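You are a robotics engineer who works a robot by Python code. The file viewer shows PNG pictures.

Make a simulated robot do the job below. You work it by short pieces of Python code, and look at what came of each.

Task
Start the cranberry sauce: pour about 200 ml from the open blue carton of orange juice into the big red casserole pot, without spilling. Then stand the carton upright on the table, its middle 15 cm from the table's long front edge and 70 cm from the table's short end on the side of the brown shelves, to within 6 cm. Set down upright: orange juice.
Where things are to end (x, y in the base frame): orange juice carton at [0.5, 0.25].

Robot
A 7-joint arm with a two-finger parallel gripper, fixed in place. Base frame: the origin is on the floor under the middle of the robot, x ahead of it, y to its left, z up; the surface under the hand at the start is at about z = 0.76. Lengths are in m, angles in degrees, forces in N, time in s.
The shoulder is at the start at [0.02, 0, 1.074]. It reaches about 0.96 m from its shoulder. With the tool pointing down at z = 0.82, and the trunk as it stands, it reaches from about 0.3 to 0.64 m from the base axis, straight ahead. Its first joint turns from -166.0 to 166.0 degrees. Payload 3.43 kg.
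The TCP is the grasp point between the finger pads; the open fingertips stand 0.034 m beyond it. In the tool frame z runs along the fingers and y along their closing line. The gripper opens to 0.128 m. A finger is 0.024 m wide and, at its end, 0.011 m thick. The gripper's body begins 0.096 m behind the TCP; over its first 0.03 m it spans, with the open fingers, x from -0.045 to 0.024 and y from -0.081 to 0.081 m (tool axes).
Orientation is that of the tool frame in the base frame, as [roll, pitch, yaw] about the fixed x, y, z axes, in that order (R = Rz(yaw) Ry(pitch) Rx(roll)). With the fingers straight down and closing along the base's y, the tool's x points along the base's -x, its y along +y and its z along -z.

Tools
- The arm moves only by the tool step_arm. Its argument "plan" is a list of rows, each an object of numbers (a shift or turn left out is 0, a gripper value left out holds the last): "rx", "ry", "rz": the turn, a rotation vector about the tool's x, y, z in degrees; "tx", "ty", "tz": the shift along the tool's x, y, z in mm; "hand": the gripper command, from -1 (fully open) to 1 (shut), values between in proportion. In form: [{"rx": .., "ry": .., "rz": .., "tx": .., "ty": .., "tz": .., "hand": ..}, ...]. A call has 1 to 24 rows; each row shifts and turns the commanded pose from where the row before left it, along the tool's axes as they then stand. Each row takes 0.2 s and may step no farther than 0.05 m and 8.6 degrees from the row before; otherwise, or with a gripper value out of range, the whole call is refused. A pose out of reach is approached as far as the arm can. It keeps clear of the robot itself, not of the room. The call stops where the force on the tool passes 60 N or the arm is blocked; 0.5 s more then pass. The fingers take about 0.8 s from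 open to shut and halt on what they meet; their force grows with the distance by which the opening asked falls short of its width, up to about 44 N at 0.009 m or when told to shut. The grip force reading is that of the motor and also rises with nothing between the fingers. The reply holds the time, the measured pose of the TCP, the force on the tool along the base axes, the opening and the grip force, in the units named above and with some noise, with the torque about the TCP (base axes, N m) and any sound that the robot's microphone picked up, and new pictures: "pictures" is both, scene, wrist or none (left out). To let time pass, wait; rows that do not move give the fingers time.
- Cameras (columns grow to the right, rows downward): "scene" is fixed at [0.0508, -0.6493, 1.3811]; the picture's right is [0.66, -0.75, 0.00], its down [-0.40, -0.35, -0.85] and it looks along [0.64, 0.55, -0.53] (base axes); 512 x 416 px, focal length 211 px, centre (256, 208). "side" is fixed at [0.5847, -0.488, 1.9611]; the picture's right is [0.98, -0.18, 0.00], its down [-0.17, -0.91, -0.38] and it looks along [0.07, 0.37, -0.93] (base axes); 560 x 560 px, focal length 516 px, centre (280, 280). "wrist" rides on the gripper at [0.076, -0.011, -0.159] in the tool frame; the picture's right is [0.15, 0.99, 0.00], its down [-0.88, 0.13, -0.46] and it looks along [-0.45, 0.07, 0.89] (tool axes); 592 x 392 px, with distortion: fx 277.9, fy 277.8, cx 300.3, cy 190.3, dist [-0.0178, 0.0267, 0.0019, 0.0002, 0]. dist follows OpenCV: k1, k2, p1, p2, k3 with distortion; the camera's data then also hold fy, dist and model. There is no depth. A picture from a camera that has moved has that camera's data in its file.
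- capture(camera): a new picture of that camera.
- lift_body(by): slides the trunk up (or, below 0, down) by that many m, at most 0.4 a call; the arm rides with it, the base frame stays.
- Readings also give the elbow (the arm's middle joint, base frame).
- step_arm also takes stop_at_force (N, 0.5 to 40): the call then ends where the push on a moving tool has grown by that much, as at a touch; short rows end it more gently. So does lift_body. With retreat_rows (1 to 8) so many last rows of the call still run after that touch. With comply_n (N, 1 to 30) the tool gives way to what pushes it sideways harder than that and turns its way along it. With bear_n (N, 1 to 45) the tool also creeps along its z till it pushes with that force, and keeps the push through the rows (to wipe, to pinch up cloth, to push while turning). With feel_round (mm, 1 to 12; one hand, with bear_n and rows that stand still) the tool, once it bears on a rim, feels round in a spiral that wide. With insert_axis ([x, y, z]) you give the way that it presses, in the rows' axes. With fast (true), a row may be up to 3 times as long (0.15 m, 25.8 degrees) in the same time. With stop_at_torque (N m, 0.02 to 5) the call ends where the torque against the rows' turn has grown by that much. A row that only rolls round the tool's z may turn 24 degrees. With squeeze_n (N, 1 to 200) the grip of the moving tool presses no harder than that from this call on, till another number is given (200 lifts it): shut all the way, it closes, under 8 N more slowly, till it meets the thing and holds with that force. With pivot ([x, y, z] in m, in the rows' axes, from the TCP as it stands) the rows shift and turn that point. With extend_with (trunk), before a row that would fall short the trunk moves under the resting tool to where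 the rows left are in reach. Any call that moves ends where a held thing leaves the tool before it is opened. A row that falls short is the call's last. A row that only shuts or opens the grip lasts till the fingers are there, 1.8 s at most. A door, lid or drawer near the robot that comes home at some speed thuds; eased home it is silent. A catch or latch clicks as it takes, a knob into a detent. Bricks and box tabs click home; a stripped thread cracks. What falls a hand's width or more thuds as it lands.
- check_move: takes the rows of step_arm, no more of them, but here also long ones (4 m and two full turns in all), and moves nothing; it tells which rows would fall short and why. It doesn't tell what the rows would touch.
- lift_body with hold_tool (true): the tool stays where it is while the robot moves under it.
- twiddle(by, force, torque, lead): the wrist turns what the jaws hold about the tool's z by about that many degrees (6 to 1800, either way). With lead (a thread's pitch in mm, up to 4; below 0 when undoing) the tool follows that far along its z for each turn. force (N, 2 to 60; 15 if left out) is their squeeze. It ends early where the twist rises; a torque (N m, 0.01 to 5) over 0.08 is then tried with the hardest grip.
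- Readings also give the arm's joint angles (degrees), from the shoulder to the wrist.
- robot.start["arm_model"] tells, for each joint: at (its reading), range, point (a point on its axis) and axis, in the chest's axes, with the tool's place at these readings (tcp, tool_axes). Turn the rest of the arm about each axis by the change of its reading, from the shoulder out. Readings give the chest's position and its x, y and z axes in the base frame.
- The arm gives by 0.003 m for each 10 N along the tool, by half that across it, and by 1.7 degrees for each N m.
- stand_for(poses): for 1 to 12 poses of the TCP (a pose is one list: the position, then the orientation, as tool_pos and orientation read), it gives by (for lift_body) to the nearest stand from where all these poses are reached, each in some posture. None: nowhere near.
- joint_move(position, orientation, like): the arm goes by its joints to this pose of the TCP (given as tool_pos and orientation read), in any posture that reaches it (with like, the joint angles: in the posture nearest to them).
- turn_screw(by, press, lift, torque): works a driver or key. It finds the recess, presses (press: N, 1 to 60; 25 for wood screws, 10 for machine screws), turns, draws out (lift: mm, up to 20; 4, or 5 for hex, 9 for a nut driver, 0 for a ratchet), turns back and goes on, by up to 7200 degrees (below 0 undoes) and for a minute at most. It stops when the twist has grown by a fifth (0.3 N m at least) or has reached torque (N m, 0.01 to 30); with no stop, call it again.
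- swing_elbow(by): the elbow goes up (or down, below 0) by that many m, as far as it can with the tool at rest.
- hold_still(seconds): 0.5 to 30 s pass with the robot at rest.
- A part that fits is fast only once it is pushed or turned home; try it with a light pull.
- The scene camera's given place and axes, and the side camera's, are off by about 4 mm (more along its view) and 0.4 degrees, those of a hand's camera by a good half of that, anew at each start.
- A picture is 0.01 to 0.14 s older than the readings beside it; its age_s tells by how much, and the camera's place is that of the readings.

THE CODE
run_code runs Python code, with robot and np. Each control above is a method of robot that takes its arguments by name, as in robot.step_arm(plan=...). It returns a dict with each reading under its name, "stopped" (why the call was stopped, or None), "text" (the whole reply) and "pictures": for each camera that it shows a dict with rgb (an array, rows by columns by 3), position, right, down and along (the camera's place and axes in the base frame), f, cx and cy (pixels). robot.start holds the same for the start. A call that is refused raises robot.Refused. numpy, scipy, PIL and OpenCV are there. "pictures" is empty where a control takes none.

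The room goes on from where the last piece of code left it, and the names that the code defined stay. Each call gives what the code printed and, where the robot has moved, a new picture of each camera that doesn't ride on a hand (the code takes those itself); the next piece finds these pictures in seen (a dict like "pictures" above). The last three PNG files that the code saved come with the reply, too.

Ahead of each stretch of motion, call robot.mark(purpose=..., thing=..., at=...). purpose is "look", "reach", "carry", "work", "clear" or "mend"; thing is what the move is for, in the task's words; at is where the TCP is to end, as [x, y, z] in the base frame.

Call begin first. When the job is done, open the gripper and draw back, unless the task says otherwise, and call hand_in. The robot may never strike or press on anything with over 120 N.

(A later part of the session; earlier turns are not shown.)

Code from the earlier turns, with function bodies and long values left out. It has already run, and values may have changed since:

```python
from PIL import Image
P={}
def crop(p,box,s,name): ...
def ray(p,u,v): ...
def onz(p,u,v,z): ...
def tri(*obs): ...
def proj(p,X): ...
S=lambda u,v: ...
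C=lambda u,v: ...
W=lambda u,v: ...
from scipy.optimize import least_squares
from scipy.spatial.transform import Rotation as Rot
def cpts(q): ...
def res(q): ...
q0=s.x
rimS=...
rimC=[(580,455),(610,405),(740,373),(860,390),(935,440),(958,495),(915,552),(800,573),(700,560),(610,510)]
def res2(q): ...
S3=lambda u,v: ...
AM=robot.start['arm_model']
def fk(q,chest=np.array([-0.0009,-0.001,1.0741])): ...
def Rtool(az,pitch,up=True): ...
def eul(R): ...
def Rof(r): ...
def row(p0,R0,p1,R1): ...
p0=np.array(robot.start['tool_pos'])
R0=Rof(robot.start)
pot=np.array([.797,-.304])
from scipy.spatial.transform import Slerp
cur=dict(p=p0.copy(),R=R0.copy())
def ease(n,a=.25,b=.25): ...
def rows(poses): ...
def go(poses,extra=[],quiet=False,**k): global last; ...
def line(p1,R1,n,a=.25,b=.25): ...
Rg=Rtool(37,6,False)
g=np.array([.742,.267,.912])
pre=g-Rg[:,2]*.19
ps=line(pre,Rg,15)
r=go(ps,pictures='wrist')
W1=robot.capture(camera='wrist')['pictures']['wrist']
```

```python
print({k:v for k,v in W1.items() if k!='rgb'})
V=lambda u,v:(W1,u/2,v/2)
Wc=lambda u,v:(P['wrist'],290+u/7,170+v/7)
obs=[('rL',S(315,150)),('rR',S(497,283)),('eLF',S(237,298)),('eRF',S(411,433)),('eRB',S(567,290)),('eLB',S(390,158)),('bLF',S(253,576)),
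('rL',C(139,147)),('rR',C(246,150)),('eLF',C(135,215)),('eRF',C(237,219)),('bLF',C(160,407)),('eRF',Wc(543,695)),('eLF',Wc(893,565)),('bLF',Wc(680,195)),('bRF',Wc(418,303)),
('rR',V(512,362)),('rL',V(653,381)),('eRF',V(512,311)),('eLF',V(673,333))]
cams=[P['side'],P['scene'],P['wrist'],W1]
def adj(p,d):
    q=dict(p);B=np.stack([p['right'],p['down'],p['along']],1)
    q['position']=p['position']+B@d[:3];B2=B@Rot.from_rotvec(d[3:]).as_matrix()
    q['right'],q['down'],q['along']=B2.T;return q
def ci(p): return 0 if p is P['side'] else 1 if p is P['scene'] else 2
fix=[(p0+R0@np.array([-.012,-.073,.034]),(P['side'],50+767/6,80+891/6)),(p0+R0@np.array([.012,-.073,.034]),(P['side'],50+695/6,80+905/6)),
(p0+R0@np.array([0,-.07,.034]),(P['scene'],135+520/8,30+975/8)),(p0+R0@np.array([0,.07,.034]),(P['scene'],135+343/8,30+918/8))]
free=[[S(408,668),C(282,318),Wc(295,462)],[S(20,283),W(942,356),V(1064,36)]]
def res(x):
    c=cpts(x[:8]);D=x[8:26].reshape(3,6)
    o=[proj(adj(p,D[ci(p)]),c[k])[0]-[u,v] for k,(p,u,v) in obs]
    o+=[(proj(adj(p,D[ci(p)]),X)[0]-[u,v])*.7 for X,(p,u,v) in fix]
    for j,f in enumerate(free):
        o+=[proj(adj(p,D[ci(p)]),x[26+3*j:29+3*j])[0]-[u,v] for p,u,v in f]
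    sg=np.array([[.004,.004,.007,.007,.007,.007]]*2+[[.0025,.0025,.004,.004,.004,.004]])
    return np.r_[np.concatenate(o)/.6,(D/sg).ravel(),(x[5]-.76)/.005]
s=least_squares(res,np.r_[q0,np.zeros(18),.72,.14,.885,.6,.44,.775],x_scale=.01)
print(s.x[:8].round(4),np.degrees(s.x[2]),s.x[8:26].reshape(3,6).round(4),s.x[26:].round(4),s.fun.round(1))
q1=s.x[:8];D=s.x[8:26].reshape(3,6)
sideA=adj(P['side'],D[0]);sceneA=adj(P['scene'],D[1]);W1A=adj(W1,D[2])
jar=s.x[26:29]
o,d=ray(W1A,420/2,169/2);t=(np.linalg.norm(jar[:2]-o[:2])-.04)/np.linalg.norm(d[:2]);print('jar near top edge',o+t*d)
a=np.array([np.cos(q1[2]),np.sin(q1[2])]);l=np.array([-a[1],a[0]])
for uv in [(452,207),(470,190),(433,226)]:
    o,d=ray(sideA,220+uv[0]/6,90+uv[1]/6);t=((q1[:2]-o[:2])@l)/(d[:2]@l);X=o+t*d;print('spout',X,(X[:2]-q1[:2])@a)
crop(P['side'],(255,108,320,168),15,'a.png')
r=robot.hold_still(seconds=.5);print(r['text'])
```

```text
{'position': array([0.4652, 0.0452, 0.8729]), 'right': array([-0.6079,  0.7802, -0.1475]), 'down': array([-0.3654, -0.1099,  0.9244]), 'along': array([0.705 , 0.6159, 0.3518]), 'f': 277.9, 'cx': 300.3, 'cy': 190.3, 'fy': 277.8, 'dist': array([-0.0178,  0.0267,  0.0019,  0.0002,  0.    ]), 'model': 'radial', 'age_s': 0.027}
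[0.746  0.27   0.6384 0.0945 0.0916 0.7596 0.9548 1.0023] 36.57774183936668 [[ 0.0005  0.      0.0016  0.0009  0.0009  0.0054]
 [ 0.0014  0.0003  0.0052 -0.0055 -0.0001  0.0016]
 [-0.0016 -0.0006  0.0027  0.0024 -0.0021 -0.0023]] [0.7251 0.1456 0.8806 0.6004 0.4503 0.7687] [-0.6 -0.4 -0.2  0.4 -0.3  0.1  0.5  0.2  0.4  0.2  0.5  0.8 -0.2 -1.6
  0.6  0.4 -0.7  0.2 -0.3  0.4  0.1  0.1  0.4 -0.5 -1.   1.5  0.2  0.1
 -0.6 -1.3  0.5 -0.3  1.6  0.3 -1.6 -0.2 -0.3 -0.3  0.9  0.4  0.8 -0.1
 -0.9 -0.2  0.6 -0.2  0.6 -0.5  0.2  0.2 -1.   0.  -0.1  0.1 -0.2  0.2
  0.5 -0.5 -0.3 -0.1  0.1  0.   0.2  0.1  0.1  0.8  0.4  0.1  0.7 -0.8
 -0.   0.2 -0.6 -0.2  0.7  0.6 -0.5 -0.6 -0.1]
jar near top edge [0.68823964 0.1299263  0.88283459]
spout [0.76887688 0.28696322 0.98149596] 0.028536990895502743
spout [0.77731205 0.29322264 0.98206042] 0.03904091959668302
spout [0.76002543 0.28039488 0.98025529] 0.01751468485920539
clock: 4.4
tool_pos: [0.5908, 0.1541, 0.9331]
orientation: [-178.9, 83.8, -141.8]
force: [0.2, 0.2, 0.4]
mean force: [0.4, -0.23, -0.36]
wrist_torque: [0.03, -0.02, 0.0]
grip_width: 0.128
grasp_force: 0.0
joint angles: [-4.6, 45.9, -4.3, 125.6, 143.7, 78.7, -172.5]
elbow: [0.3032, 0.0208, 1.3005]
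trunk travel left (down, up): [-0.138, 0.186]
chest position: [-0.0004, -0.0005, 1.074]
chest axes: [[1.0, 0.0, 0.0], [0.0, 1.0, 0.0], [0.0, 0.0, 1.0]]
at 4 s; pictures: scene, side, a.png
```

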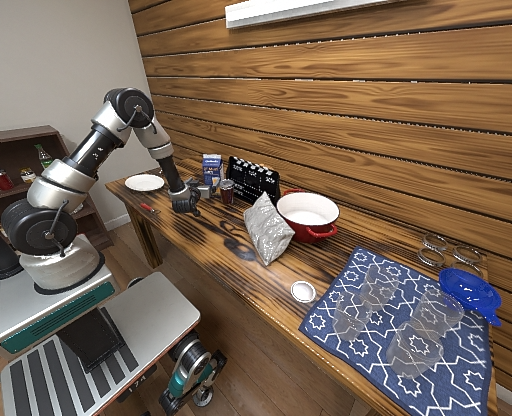

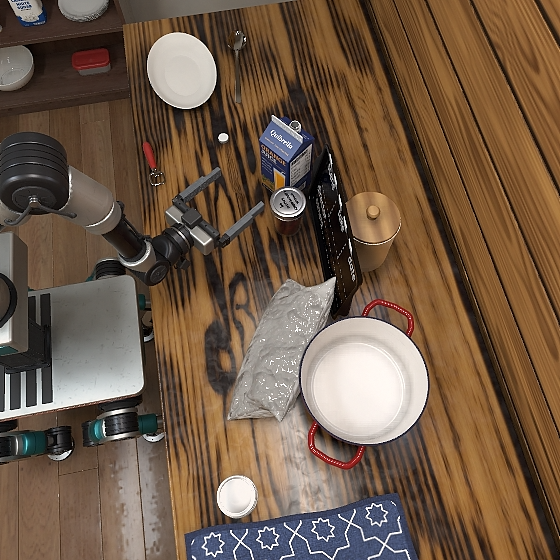

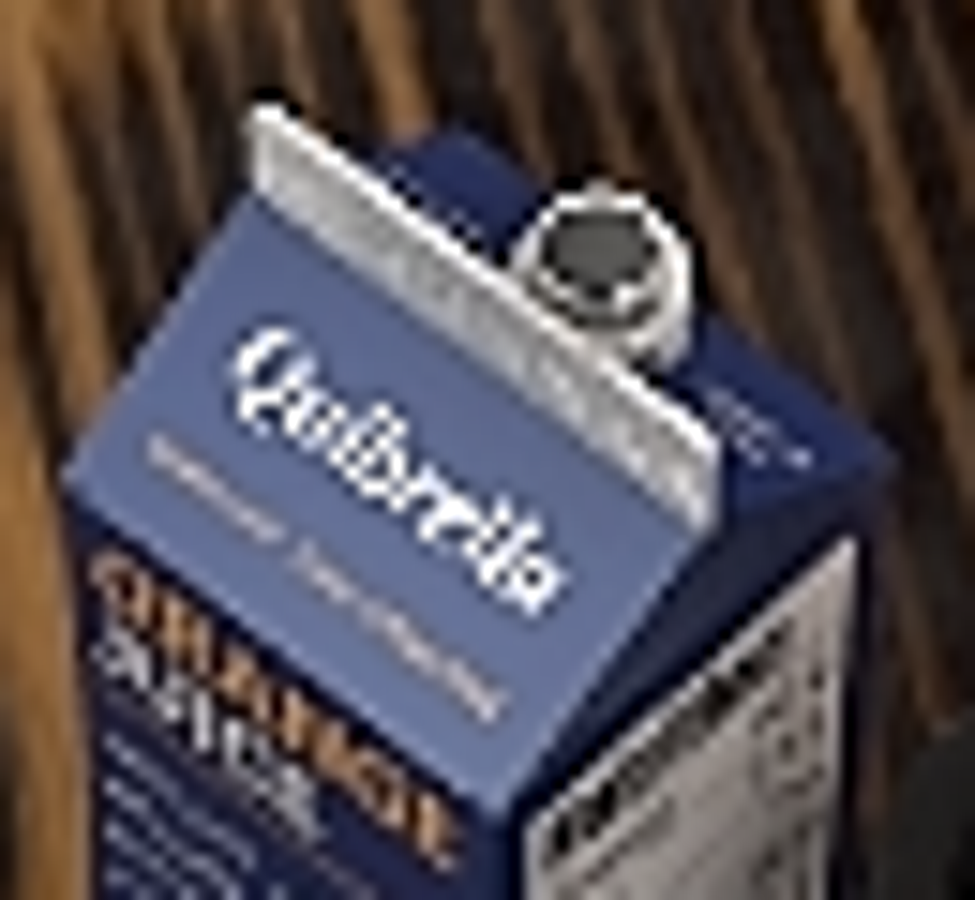

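```python
r=robot.hold_still(seconds=2);F0=r['mean force'];print(F0)
Rg=Rtool(36.6,6,False);g=np.array([.746,.270,.906])
ps=line(g,Rg,10,.25,.5)
print(robot.check_move(plan=rows(ps))['text'])
robot.mark(purpose='reach',thing='orange juice carton',at=[float(x) for x in g])
r=go(ps,pictures='wrist')
W2=r['pictures']['wrist'];crop(W2,(0,0,592,392),2,'c.png')
crop(robot.capture(camera='side')['pictures']['side'],(200,90,360,270),6,'a.png')
```

```text
[-0.21, 0.21, 0.02]
every row is in reach
clock: 8.9
tool_pos: [0.745, 0.271, 0.908]
orientation: [-179.1, 83.9, -142.4]
force: [-0.3, 0.1, 0.8]
wrist_torque: [0.0, 0.01, 0.04]
grip_width: 0.128
grasp_force: 0.0
joint angles: [-13.4, 60.9, -0.5, 88.8, 151.6, 56.7, -165.8]
elbow: [0.344, 0.0768, 1.216]
joints allow a turn about the tool's z of: [360.0, -30.0]
trunk travel left (down, up): [-0.138, 0.186]
chest position: [-0.0004, -0.0005, 1.074]
chest axes: [[1.0, 0.0, 0.0], [0.0, 1.0, 0.0], [0.0, 0.0, 1.0]]
at 9 s; pictures: scene, side, c.png, a.png
```

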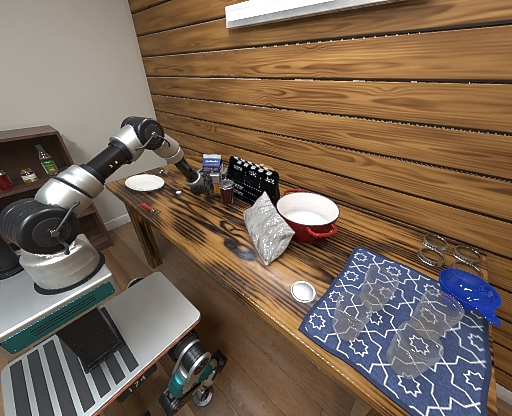

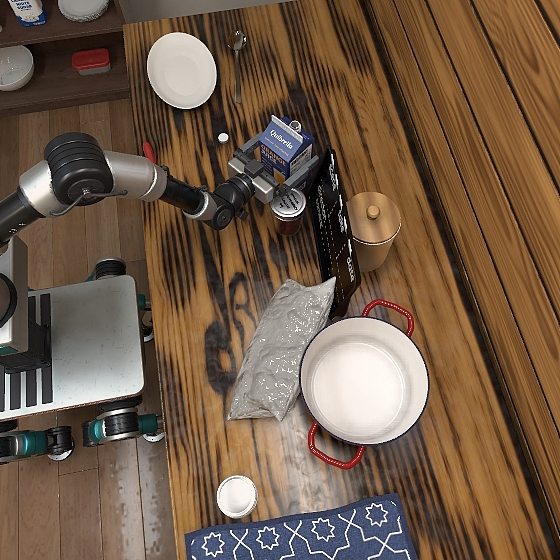

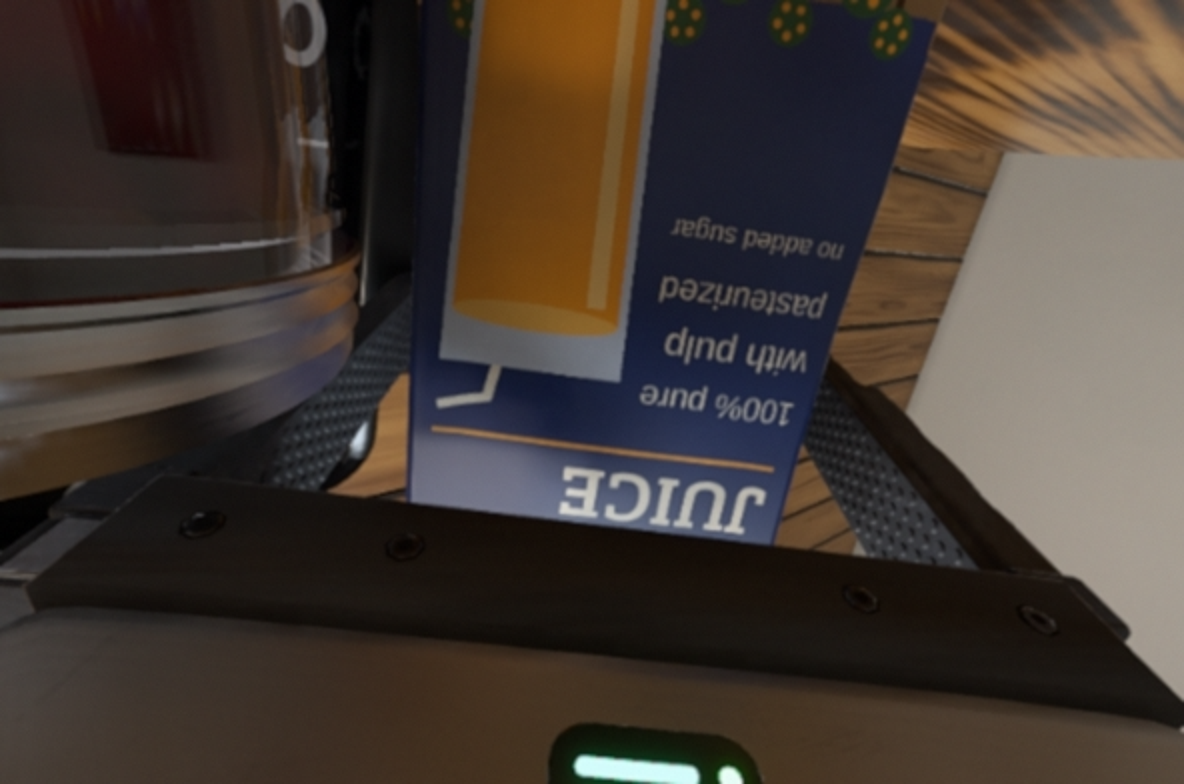

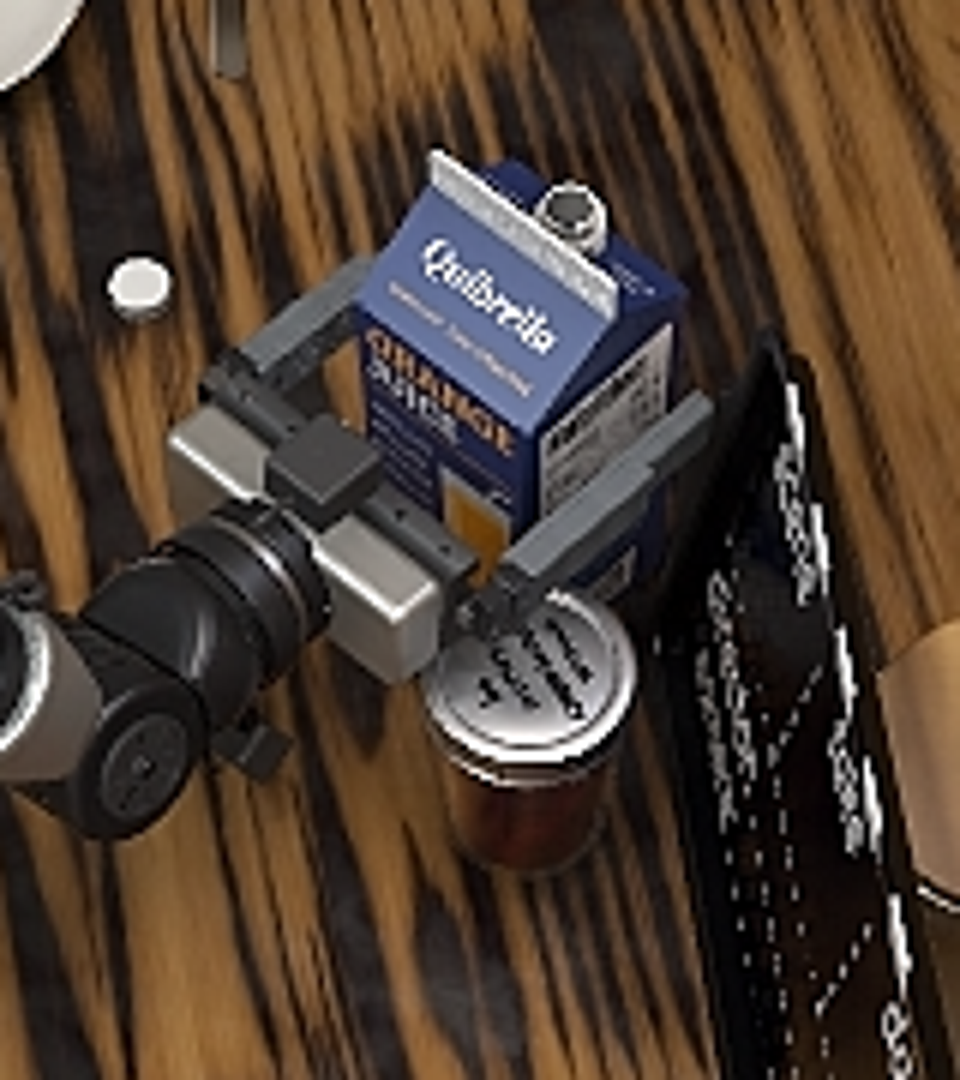

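```python
r=go([],extra=[dict(hand=1)],squeeze_n=32,pictures='wrist')
W3=r['pictures']['wrist'];crop(W3,(0,0,592,392),2,'c.png')
rG=r
```

```text
clock: 11.1
tool_pos: [0.7471, 0.2703, 0.908]
orientation: [-179.4, 83.8, -143.0]
force: [2.5, -1.1, 0.8]
mean force: [0.79, -0.49, 0.01]
wrist_torque: [-0.07, 0.06, 0.01]
grip_width: 0.0946
grasp_force: 27.1
joint angles: [-13.5, 60.9, -0.5, 88.8, 152.0, 56.6, -165.9]
elbow: [0.344, 0.0768, 1.216]
joints allow a turn about the tool's z of: [360.0, -30.0]
trunk travel left (down, up): [-0.138, 0.186]
chest position: [-0.0003, -0.0006, 1.074]
chest axes: [[1.0, 0.0, -0.0001], [0.0, 1.0, 0.0001], [0.0001, -0.0001, 1.0]]
at 11 s; pictures: scene, side, c.png
```

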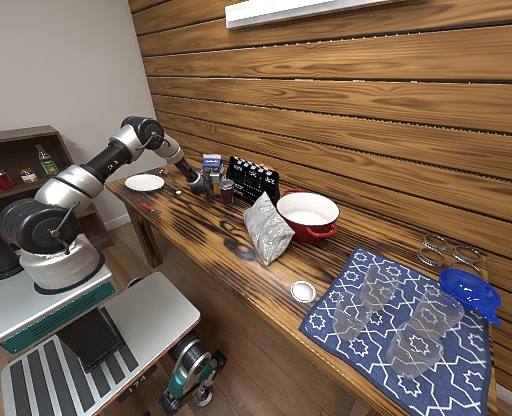

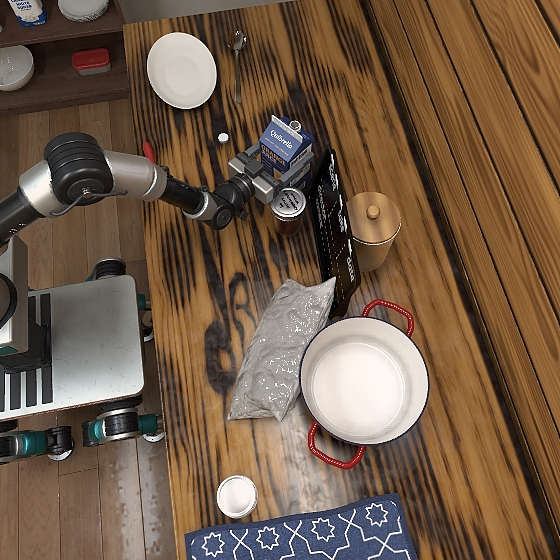

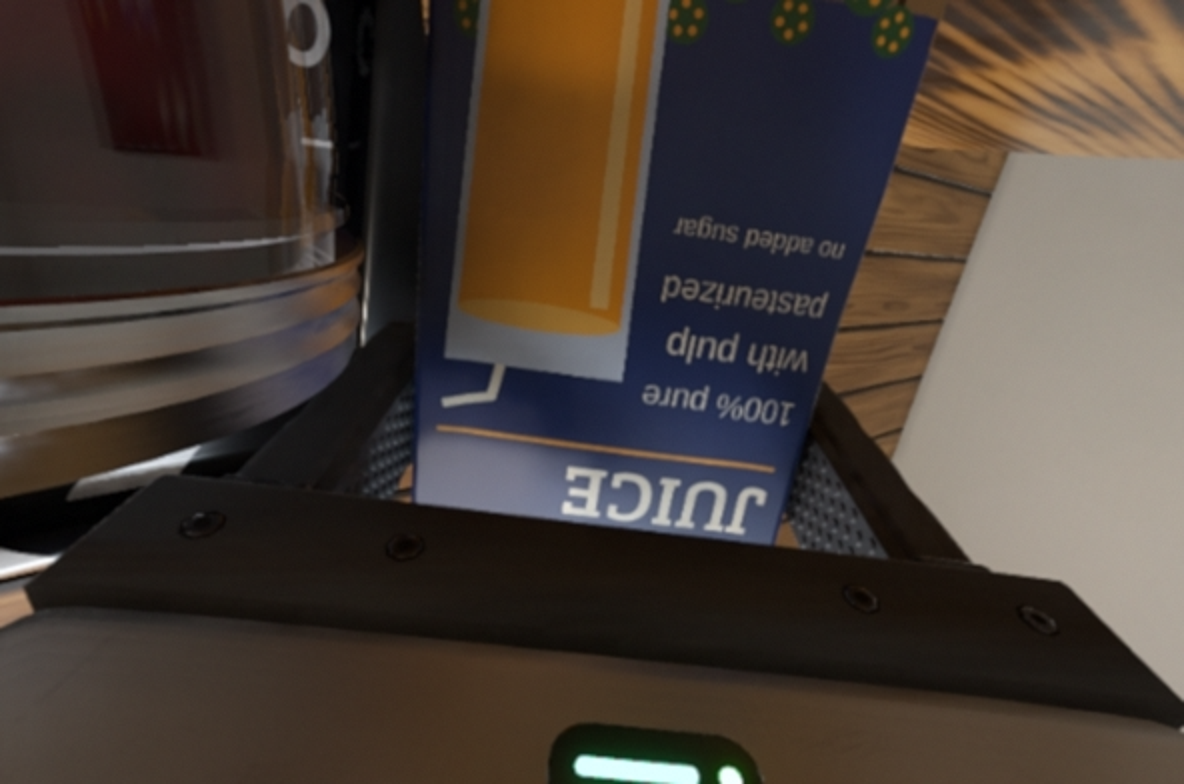

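```python
robot.mark(purpose='carry',thing='orange juice carton',at=[.746,.27,1.066])
r=robot.lift_body(by=.16);print(r['text'])
r=robot.hold_still(seconds=3);print(r['text']);rL=r
W4=robot.capture(camera='wrist')['pictures']['wrist'];crop(W4,(0,0,592,392),2,'c.png')
```

```text
clock: 13.7
tool_pos: [0.7457, 0.2702, 1.0636]
orientation: [-179.9, 83.7, -143.5]
force: [0.0, -0.3, -13.1]
wrist_torque: [0.02, -0.03, -0.03]
grip_width: 0.0946
grasp_force: 26.9
joint angles: [-12.7, 61.1, 0.6, 89.0, 151.9, 56.6, -166.8]
elbow: [0.3423, 0.0733, 1.3767]
trunk travel left (down, up): [-0.298, 0.026]
chest position: [0.0007, 0.0014, 1.2346]
chest axes: [[1.0, 0.0, -0.0012], [0.0, 1.0, -0.0004], [0.0012, 0.0004, 1.0]]
clock: 16.7
tool_pos: [0.7452, 0.2705, 1.0651]
orientation: [-179.6, 83.9, -143.2]
force: [-1.2, 0.6, -12.6]
mean force: [-0.01, 0.04, -12.77]
wrist_torque: [0.05, 0.01, -0.01]
grip_width: 0.0946
grasp_force: 27.2
joint angles: [-12.7, 60.9, 0.6, 89.0, 151.8, 56.5, -166.8]
elbow: [0.3423, 0.0733, 1.3767]
trunk travel left (down, up): [-0.298, 0.026]
chest position: [0.0006, 0.0014, 1.2345]
chest axes: [[1.0, 0.0, -0.0011], [0.0, 1.0, -0.0004], [0.0011, 0.0004, 1.0]]
at 17 s; pictures: scene, side, c.png
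```

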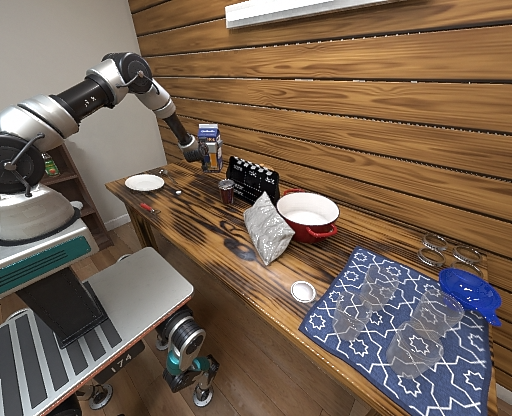

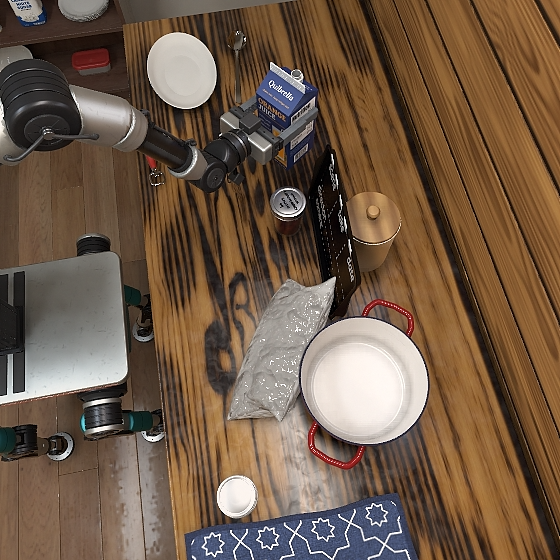

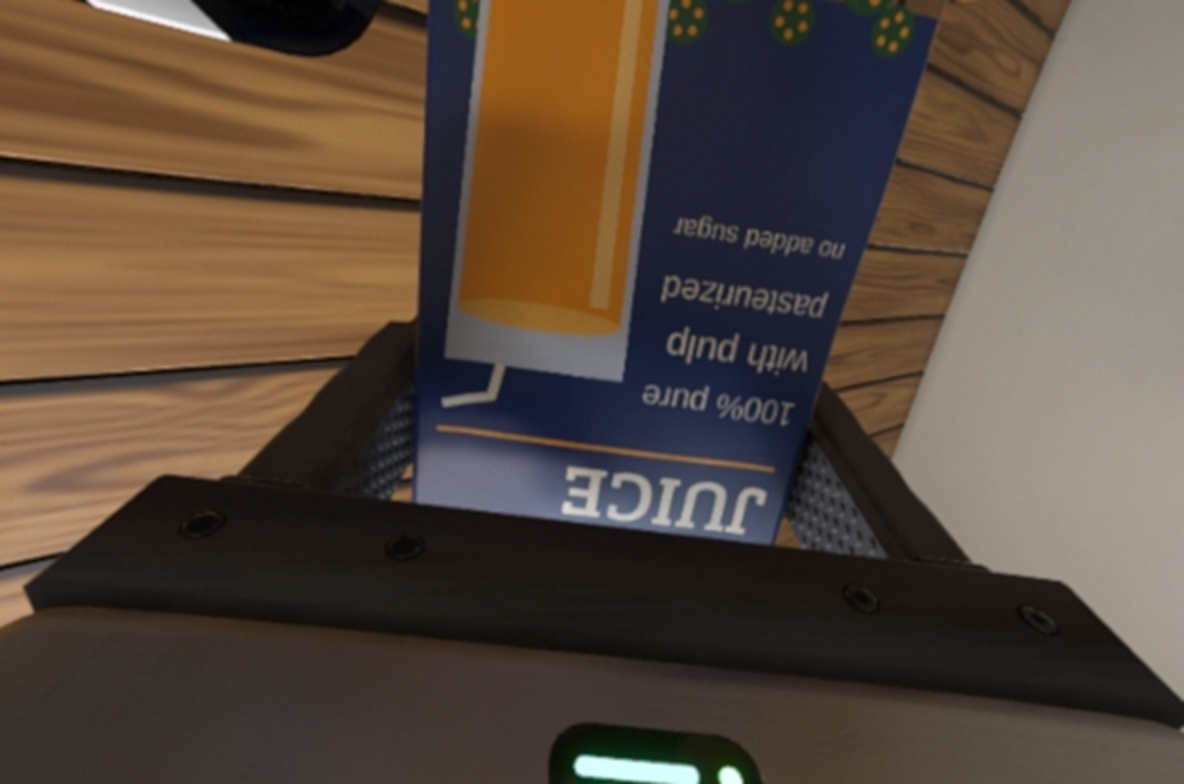

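```python
W0A=adj(P['wrist'],D[2])
def res2(q):
    o=[]
    for u,v in rimS: o.append(np.linalg.norm(onz(sideA,270+u/5,270+v/5,q[2])[:2]-q[:2])-q[3])
    for u,v in rimC: o.append(.5*(np.linalg.norm(onz(sceneA,180+u/6,130+v/6,q[2])[:2]-q[:2])-q[3]))
    return o
s=least_squares(res2,[.8,-.3,.87,.13]);print(s.x,s.fun.round(4));potq=s.x
print('top',tri((sideA,335.5,277),(sceneA,180+510/6,130+368/6),(W0A,226,248.5)))
print('right',tri((sideA,280.5,421.5),(sceneA,180+690/6,130+615/6),(W0A,59,146)))
print('low1',tri((sideA,289,279),(sceneA,180+381/6,130+498/6),(W0A,265,188)))
print('low2',tri((sideA,228,419),(sceneA,267,266),(W0A,111,74.5)))
crop(P['side'],(210,265,350,435),6,'a.png')
crop(P['scene'],(230,180,310,275),11,'b.png')
im=Image.fromarray(P['wrist']['rgb']).crop((45,60,275,260)).resize((1150,1000),Image.BICUBIC).rotate(90,expand=True);im.save('c.png')
```

```text
[ 0.79907028 -0.30257445  0.88034601  0.13584559] [-0.0013 -0.0004  0.0001 -0.001  -0.0001  0.0017 -0.0004 -0.0004 -0.0013
 -0.0008 -0.0005  0.0011  0.0008 -0.0003  0.0003 -0.0009 -0.0006  0.0039
  0.0001 -0.0009  0.0002  0.0004  0.0022  0.0008]
top (array([ 0.7929, -0.0662,  0.8762]), [0.0007, 0.0006, 0.0005])
right (array([ 0.6103, -0.356 ,  0.8776]), [0.0013, 0.0013, 0.0013])
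low1 (array([ 0.6971, -0.0056,  0.7664]), [0.0024, 0.0021, 0.0009])
low2 (array([ 0.4973, -0.3168,  0.767 ]), [0.0005, 0.0003, 0.0002])
at 17 s; pictures: a.png, b.png, c.png
```

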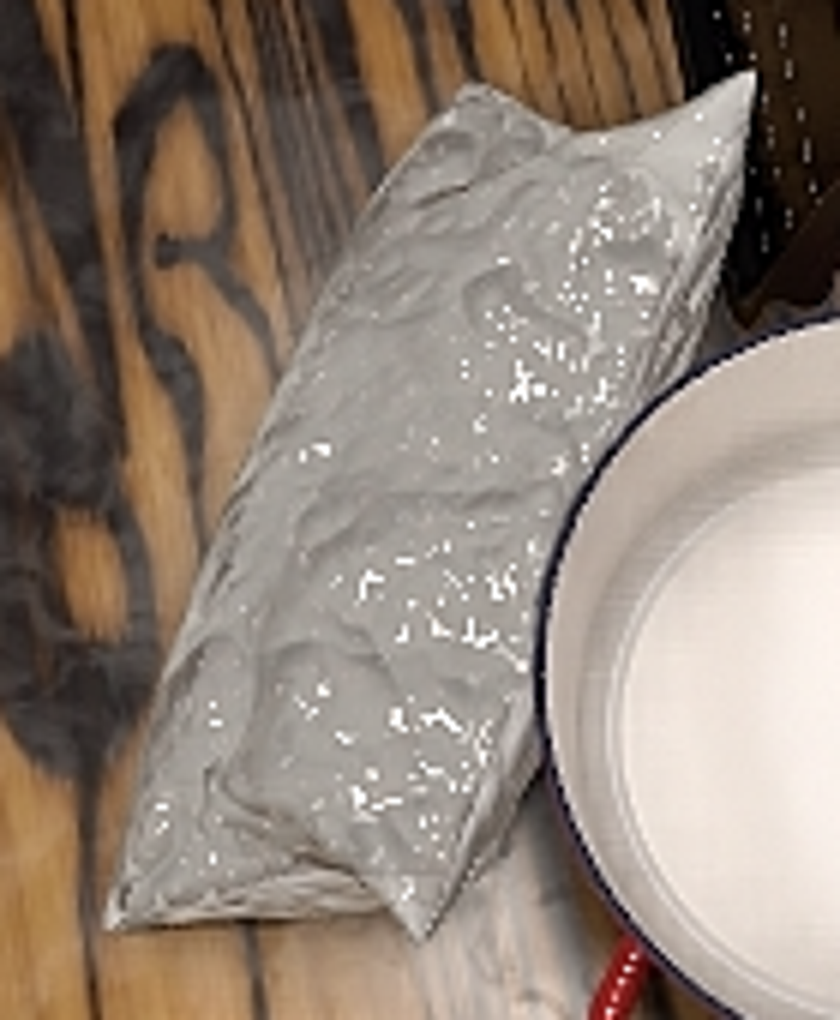

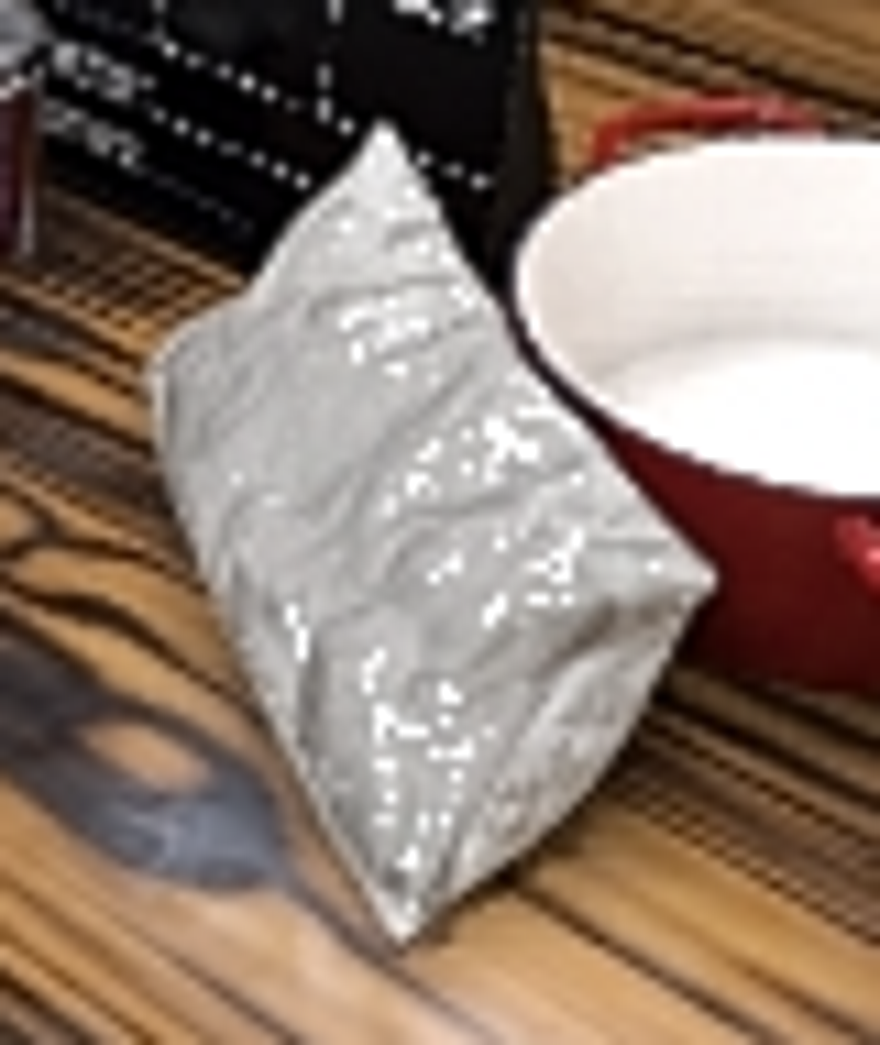

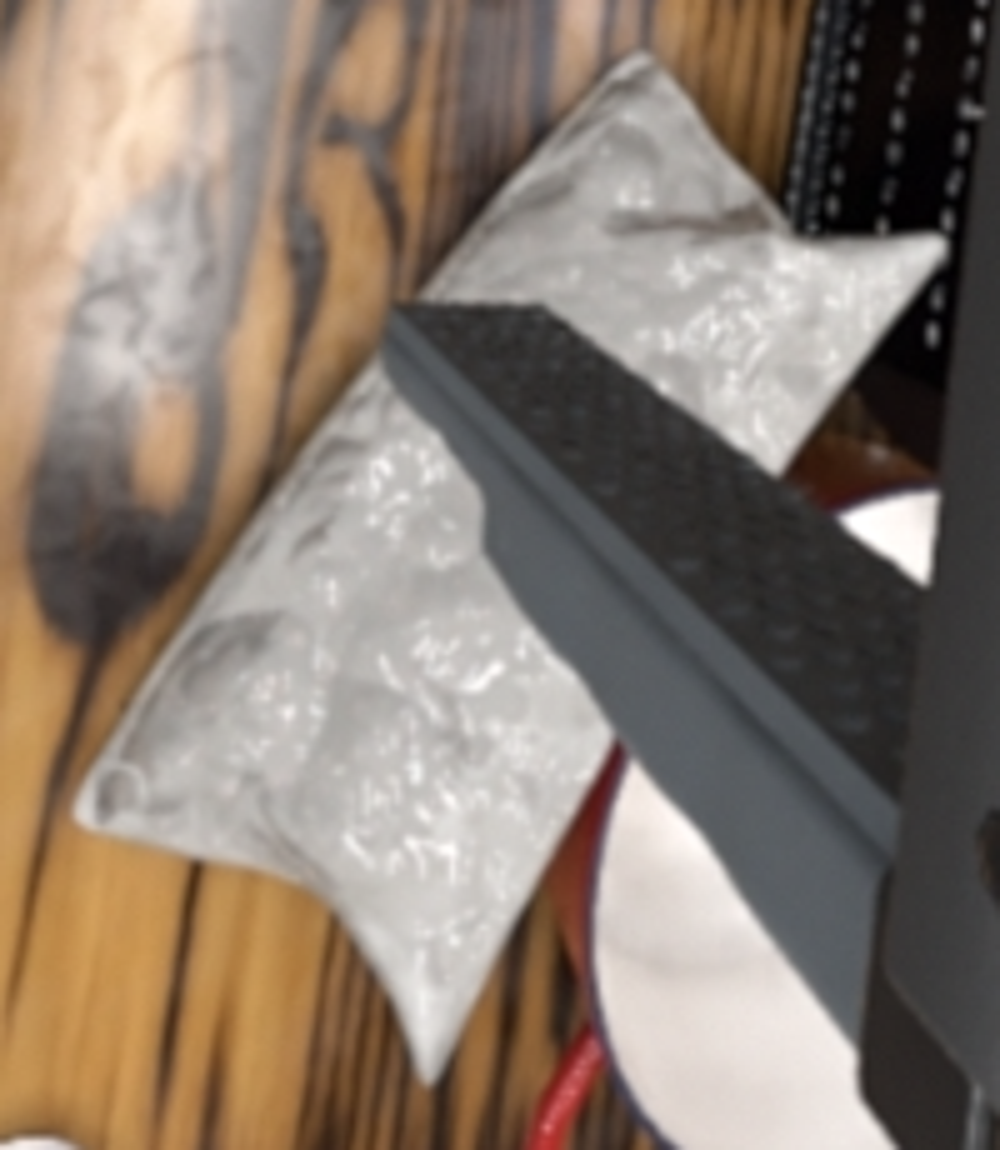

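```python
from scipy.interpolate import PchipInterpolator, CubicSpline
cur.update(p=g+[0,0,.16],R=Rg.copy())
HG=.147;LIP=np.array([.039,0,.222])
def Rc(az,th): return Rot.from_euler('ZY',[az,th],degrees=True).as_matrix()
def tcp_from_lip(lip,az,th): return np.array(lip)+Rc(az,th)@(np.array([0,0,HG])-LIP)
# capacity against tilt
f,h=np.meshgrid(np.linspace(-.0468,.0468,300),np.linspace(.001,.228,700));ins=h<=.195+(.047-abs(f))*.033/.047
dA=.0936/300*.227/700*.0936*1e6
def cap(th,lf=.039,lh=.222):
    t=np.radians(th);m=ins&((-f*np.sin(t)+h*np.cos(t))<(-lf*np.sin(t)+lh*np.cos(t)));return m.sum()*dA
print([(t,round(cap(t))) for t in range(50,80,2)])
gp=np.array([[a,b,c] for a in np.linspace(-.048,.048,7) for b in np.linspace(-.048,.048,7) for c in np.linspace(0,.225,24) if c<.2 or abs(a)<.04])
def clear(p,az,th):
    X=p+(gp-[0,0,HG])@Rc(az,th).T
    u=np.array([.1826,.2898]);u/=np.linalg.norm(u);n=np.array([-u[1],u[0]])
    rel=X[:,:2]-[.6103,-.356];d=rel@n;al=rel@u
    zb=np.interp(d,[-.06,-.02,.01,.05,.085,.115,.135],[.76,.878,.878,.86,.84,.80,.76]);zb[(al<-.04)|(al>.36)]=.76
    rr=np.linalg.norm(X[:,:2]-potq[:2],axis=1)
    dr=np.hypot(rr-.135,X[:,2]-.88).min()
    lo=np.array([.795,-.135,.76]);hi=np.array([.85,.225,.995])
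    dc=np.linalg.norm(np.maximum(0,np.maximum(lo-X,X-hi)),axis=1).min()
    return np.round([(X[:,2]-zb).min(),dr,dc,X[:,2].min()],3)
def ik(p,R,q,chest=np.array([0,0,1.2345])):
    s=least_squares(lambda x:np.r_[(fk(x,chest)[0]-p)*1000,Rot.from_matrix(R.T@fk(x,chest)[1]).as_rotvec(degrees=True)*5,(x[2]-0)*.05],q)
    return s.x
AZ=-14;ud=np.array([np.cos(np.radians(AZ)),np.sin(np.radians(AZ))])
lipxy=potq[:2]-.055*ud
lipz=PchipInterpolator([45,55,62,66,72,80],[1.04,.997,.968,.955,.94,.928])
def pourpose(th): return tcp_from_lip(np.r_[lipxy,lipz(th)],AZ,th),Rtool(AZ,6+th,False)
for th in (45,50,55,62,66,70,74): print(th,pourpose(th)[0].round(3),clear(pourpose(th)[0],AZ,th))
def bez(Ps,s):
    Ps=[np.array(p,float) for p in Ps]
    while len(Ps)>1: Ps=[a+(b-a)*s for a,b in zip(Ps,Ps[1:])]
    return Ps[0]
pe=pourpose(45)[0]
def carry(s):
    p=bez([g+[0,0,.16],[.62,.19,1.075],[.63,-.1,1.08],[.63,-.255,1.07],pe],s)
    az=36.6+(AZ-36.6)*s
    th=float(PchipInterpolator([0,.35,.65,1],[0,0,14,45])(s))
    return p,az,th
q=np.array(rL['joint angles'],float);ps=[]
for s in ease(24,.2,.2):
    p,az,th=carry(s);R=Rtool(az,6+th,False);ps.append((p,R));q=ik(p,R,q)
    print(p.round(3),round(az),round(th),clear(p,az,th),q.round(0))
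print(robot.check_move(plan=rows(ps))['text'])
print(robot.check_move(plan=rows(ps[1::2]+[pourpose(t) for t in (55,62,66,70,74,78)]))['text'])
```

```text
[(50, 1496), (52, 1466), (54, 1433), (56, 1397), (58, 1357), (60, 1312), (62, 1261), (64, 1204), (66, 1137), (68, 1058), (70, 969), (72, 881), (74, 794), (76, 710), (78, 626)]
45 [ 0.667 -0.27   1.015] [0.016 0.048 0.118 0.877]
50 [ 0.666 -0.269  1.   ] [0.016 0.046 0.116 0.869]
55 [ 0.664 -0.269  0.986] [0.016 0.041 0.115 0.862]
62 [ 0.664 -0.269  0.967] [0.017 0.031 0.114 0.856]
66 [ 0.664 -0.269  0.96 ] [0.018 0.027 0.114 0.856]
70 [ 0.664 -0.269  0.955] [0.017 0.024 0.114 0.86 ]
74 [ 0.665 -0.269  0.953] [0.018 0.023 0.114 0.866]
[0.742 0.267 1.066] 36 0 [0.159 0.374 0.018 0.919] [ -13.   61.   -0.   90.  152.   57. -167.]
[0.731 0.259 1.067] 35 0 [0.16  0.368 0.016 0.92 ] [ -13.   59.    0.   94.  154.   59. -168.]
[0.716 0.244 1.068] 33 0 [0.161 0.357 0.013 0.921] [ -12.   57.   -0.   98.  156.   62. -170.]
[0.7   0.221 1.07 ] 31 0 [0.163 0.34  0.03  0.923] [ -11.   55.   -0.  104.  158.   64. -172.]
[0.684 0.193 1.071] 29 0 [0.164 0.319 0.046 0.924] [  -9.   53.   -0.  109.  159.   67. -174.]
[0.672 0.161 1.072] 26 0 [0.165 0.295 0.059 0.925] [  -7.   52.   -0.  113.  160.   70. -175.]
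[0.661 0.127 1.073] 24 0 [0.166 0.27  0.07  0.926] [  -4.   51.   -0.  116.  159.   72. -176.]
[0.653 0.091 1.073] 21 0 [0.166 0.242 0.08  0.926] [  -0.   50.   -0.  119.  158.   74. -176.]
[0.647 0.055 1.073] 19 0 [0.166 0.21  0.087 0.926] [   4.   50.    0.  121.  157.   75. -176.]
[0.642 0.018 1.073] 16 1 [0.113 0.175 0.094 0.926] [   8.   49.    0.  122.  155.   75. -176.]
[ 0.639 -0.018  1.073] 14 2 [0.093 0.142 0.101 0.924] [  12.   48.    0.  122.  154.   73. -176.]
[ 0.637 -0.054  1.071] 11 5 [0.078 0.112 0.107 0.921] [  15.   47.    0.  122.  152.   70. -175.]
[ 0.636 -0.088  1.069] 9 8 [0.068 0.087 0.113 0.917] [  18.   45.   -0.  122.  151.   65. -173.]
[ 0.636 -0.12   1.067] 6 11 [0.059 0.068 0.119 0.914] [  21.   44.    0.  120.  149.   60. -172.]
[ 0.637 -0.15   1.064] 4 14 [0.05  0.055 0.122 0.91 ] [  23.   44.   -0.  119.  148.   55. -170.]
[ 0.639 -0.177  1.06 ] 1 17 [0.042 0.047 0.121 0.906] [  25.   43.   -0.  116.  147.   49. -168.]
[ 0.641 -0.201  1.055] -1 20 [0.035 0.044 0.118 0.901] [  26.   43.    0.  114.  146.   43. -166.]
[ 0.645 -0.222  1.05 ] -4 24 [0.029 0.046 0.117 0.896] [  27.   43.    0.  111.  144.   36. -162.]
[ 0.649 -0.239  1.043] -6 29 [0.024 0.049 0.117 0.891] [  27.   43.    0.  107.  142.   29. -158.]
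[ 0.653 -0.253  1.036] -8 33 [0.021 0.052 0.118 0.887] [  27.   44.   -0.  103.  138.   21. -152.]
[ 0.658 -0.262  1.028] -11 38 [0.018 0.051 0.118 0.883] [  26.   45.    0.   99.  128.   14. -140.]
[ 0.663 -0.267  1.021] -12 42 [0.017 0.05  0.118 0.879] [  26.   46.    0.   95.  109.    9. -119.]
[ 0.666 -0.269  1.016] -14 44 [0.016 0.048 0.118 0.877] [ 25.  47.  -0.  93.  83.   8. -92.]
[ 0.667 -0.27   1.015] -14 45 [0.016 0.048 0.118 0.877] [ 25.  48.  -0.  92.  72.   7. -80.]
every row is in reach
every row is in reach
at 17 s; pictures: scene, side
```

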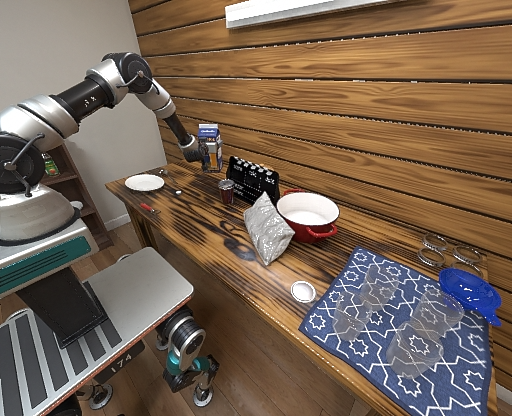

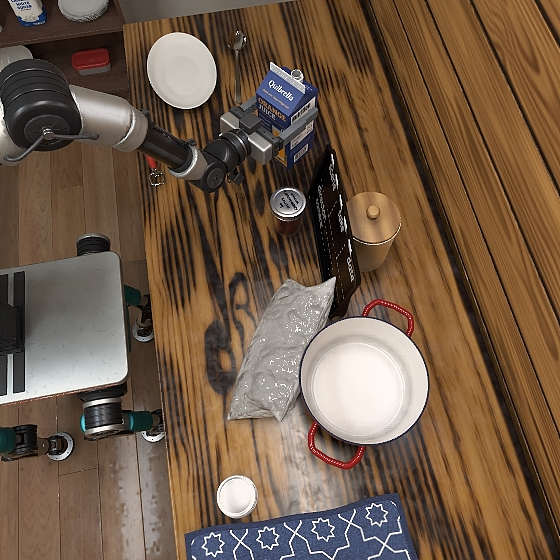

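```python
AZ=-2;ud=np.array([np.cos(np.radians(AZ)),np.sin(np.radians(AZ))])
lipxy=potq[:2]-.058*ud
lipz=PchipInterpolator([45,55,62,66,72,80],[1.058,1.012,.981,.965,.947,.932])
for th in (45,50,55,62,66,70,74): print(th,pourpose(th)[0].round(3),clear(pourpose(th)[0],AZ,th))
pe=pourpose(45)[0]
def carry(s):
    p=bez([g+[0,0,.16],[.61,.22,1.075],[.63,-.1,1.085],[.61,-.29,1.08],pe],s)
    az=float(PchipInterpolator([0,.3,.7,1],[36.6,30,10,AZ])(s))
    th=float(PchipInterpolator([0,.35,.65,1],[0,0,14,45])(s))
    return p,az,th
q=np.array(rL['joint angles'],float);ps=[]
for s in ease(24,.2,.25):
    p,az,th=carry(s);R=Rtool(az,6+th,False);ps.append((p,R));q=ik(p,R,q)
    print(p.round(3),round(az),round(th),clear(p,az,th),q.round(0))
for th in (50,55,62,66,70,74): q=ik(*pourpose(th),q);print(th,q.round())
print(robot.check_move(plan=rows(ps))['text'])
print(robot.check_move(plan=rows(ps[1::2]+[pourpose(t) for t in (55,62,66,70,74,78)]))['text'])
print(max(np.linalg.norm([x['tx'],x['ty'],x['tz']]) for x in rows(ps)))
```

```text
45 [ 0.661 -0.298  1.033] [0.023 0.062 0.139 0.895]
50 [ 0.659 -0.298  1.016] [0.019 0.06  0.136 0.885]
55 [ 0.657 -0.298  1.001] [0.016 0.055 0.132 0.877]
62 [ 0.657 -0.298  0.98 ] [0.015 0.044 0.129 0.869]
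66 [ 0.657 -0.298  0.97 ] [0.015 0.037 0.129 0.866]
70 [ 0.657 -0.298  0.963] [0.016 0.033 0.128 0.868]
74 [ 0.658 -0.298  0.959] [0.017 0.03  0.128 0.873]
[0.742 0.268 1.066] 37 0 [0.159 0.375 0.019 0.919] [ -13.   61.   -0.   90.  152.   57. -167.]
[0.73  0.262 1.067] 36 0 [0.16  0.371 0.021 0.92 ] [ -13.   59.   -0.   93.  152.   59. -168.]
[0.713 0.25  1.068] 36 0 [0.161 0.362 0.02  0.921] [ -12.   57.    0.   98.  153.   62. -169.]
[0.695 0.229 1.07 ] 35 0 [0.163 0.347 0.033 0.923] [ -10.   55.   -0.  103.  153.   65. -170.]
[0.679 0.202 1.072] 34 0 [0.165 0.325 0.049 0.925] [  -8.   54.   -0.  108.  152.   68. -171.]
[0.666 0.169 1.073] 33 0 [0.166 0.3   0.063 0.926] [  -5.   52.   -0.  112.  150.   70. -172.]
[0.655 0.134 1.075] 31 0 [0.168 0.273 0.074 0.928] [  -1.   51.   -0.  115.  148.   72. -173.]
[0.647 0.096 1.076] 30 0 [0.169 0.244 0.083 0.929] [   4.   50.   -0.  117.  145.   74. -173.]
[0.64  0.056 1.077] 28 0 [0.17  0.214 0.09  0.93 ] [   9.   50.    0.  119.  142.   75. -173.]
[0.635 0.015 1.077] 25 1 [0.125 0.181 0.097 0.929] [  13.   49.   -0.  119.  140.   74. -173.]
[ 0.631 -0.025  1.077] 23 3 [0.102 0.146 0.104 0.928] [  18.   48.   -0.  120.  137.   72. -172.]
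[ 0.629 -0.065  1.077] 20 5 [0.083 0.112 0.111 0.926] [  22.   46.   -0.  119.  135.   68. -170.]
[ 0.627 -0.104  1.076] 17 8 [0.073 0.085 0.117 0.923] [  25.   45.   -0.  118.  133.   64. -168.]
[ 0.627 -0.14   1.074] 14 12 [0.063 0.066 0.129 0.92 ] [  28.   44.    0.  117.  131.   59. -165.]
[ 0.627 -0.174  1.072] 12 15 [0.054 0.054 0.138 0.917] [  30.   43.    0.  115.  129.   54. -162.]
[ 0.629 -0.204  1.069] 10 18 [0.046 0.049 0.142 0.914] [  32.   43.   -0.  112.  126.   49. -158.]
[ 0.631 -0.231  1.065] 7 22 [0.04  0.049 0.143 0.911] [  34.   43.    0.  109.  122.   43. -153.]
[ 0.635 -0.254  1.06 ] 5 26 [0.034 0.053 0.145 0.907] [  34.   43.   -0.  105.  117.   37. -147.]
[ 0.639 -0.272  1.055] 3 30 [0.03  0.06  0.147 0.903] [  34.   44.    0.  101.  110.   32. -138.]
[ 0.645 -0.285  1.048] 2 35 [0.027 0.064 0.147 0.9  ] [  34.   45.   -0.   97.  100.   26. -126.]
[ 0.651 -0.293  1.042] 0 39 [0.025 0.065 0.145 0.898] [  33.   46.    0.   93.   88.   23. -112.]
[ 0.656 -0.296  1.037] -1 42 [0.024 0.064 0.142 0.896] [ 32.  47.   0.  90.  75.  21. -98.]
[ 0.659 -0.297  1.034] -2 44 [0.023 0.063 0.14  0.895] [ 31.  48.  -0.  88.  65.  20. -88.]
[ 0.661 -0.298  1.033] -2 45 [0.023 0.062 0.139 0.895] [ 31.  48.   0.  87.  62.  20. -84.]
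50 [ 30.  50.   0.  83.  45.  22. -67.]
55 [ 30.  52.   0.  79.  31.  26. -53.]
62 [ 28.  57.   0.  72.  18.  33. -40.]
66 [ 28.  59.  -0.  67.  13.  38. -35.]
70 [ 27.  62.  -0.  61.   8.  44. -31.]
74 [ 26.  66.  -0.  54.   5.  51. -27.]
every row is in reach
every row is in reach
40.90436850421744
at 17 s; pictures: scene, side
```

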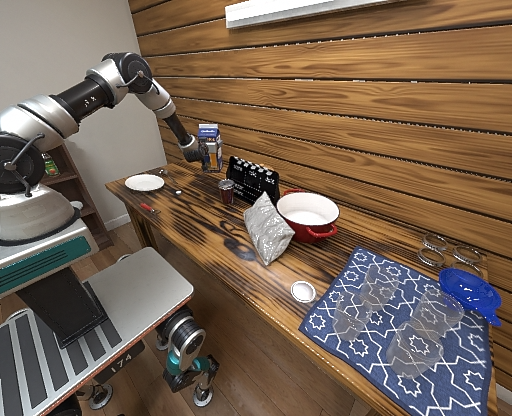

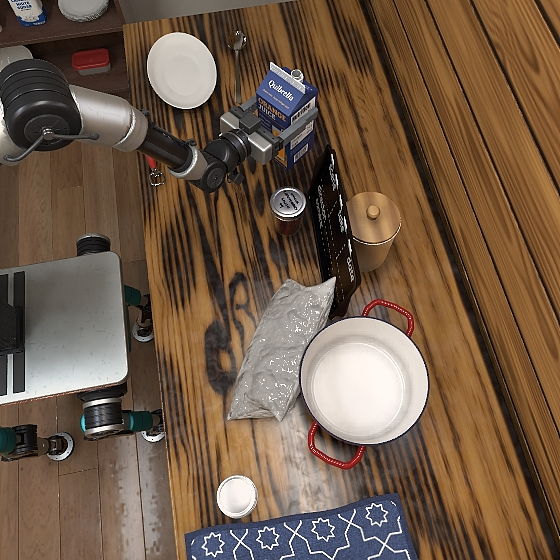

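```python
robot.mark(purpose='carry',thing='orange juice carton',at=[float(x) for x in pe])
rw=rows(ps);rw[0]['hand']=1
r=robot.step_arm(plan=rw,squeeze_n=44);print(r['text'])
cur.update(p=ps[-1][0],R=ps[-1][1])
r=robot.hold_still(seconds=2);print(r['text']);r45=r
W5=robot.capture(camera='wrist')['pictures']['wrist'];crop(W5,(0,0,592,392),2,'c.png')
def views():
    crop(robot.capture(camera='side')['pictures']['side'],(220,270,450,480),4.5,'a.png')
    crop(robot.capture(camera='scene')['pictures']['scene'],(210,130,350,275),7,'b.png')
views()
```

```text
clock: 22.3
tool_pos: [0.6614, -0.2984, 1.034]
orientation: [179.9, 39.2, 177.9]
force: [-0.6, 0.0, -12.3]
wrist_torque: [-0.04, -0.55, 0.02]
grip_width: 0.0938
grasp_force: 42.1
joint angles: [11.8, 51.5, -29.2, 87.2, 86.5, 35.5, -93.1]
elbow: [0.3114, -0.0769, 1.4346]
joints allow a turn about the tool's z of: [260.0, -80.0]
trunk travel left (down, up): [-0.298, 0.026]
chest position: [0.0012, -0.0003, 1.2352]
chest axes: [[1.0, 0.0, -0.0009], [0.0, 1.0, 0.0004], [0.0009, -0.0004, 1.0]]
clock: 24.4
tool_pos: [0.6617, -0.2982, 1.0338]
orientation: [-179.8, 38.9, 178.0]
force: [0.0, -0.2, -12.4]
mean force: [-0.18, -0.16, -12.95]
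wrist_torque: [0.0, -0.6, 0.0]
grip_width: 0.0938
grasp_force: 41.9
joint angles: [11.5, 51.6, -29.4, 87.1, 86.2, 35.3, -92.7]
elbow: [0.3139, -0.075, 1.4337]
trunk travel left (down, up): [-0.298, 0.026]
chest position: [0.0012, -0.0003, 1.2352]
chest axes: [[1.0, 0.0, -0.0009], [0.0, 1.0, 0.0004], [0.0009, -0.0004, 1.0]]
at 24 s; pictures: scene, side, c.png, a.png, b.png
```

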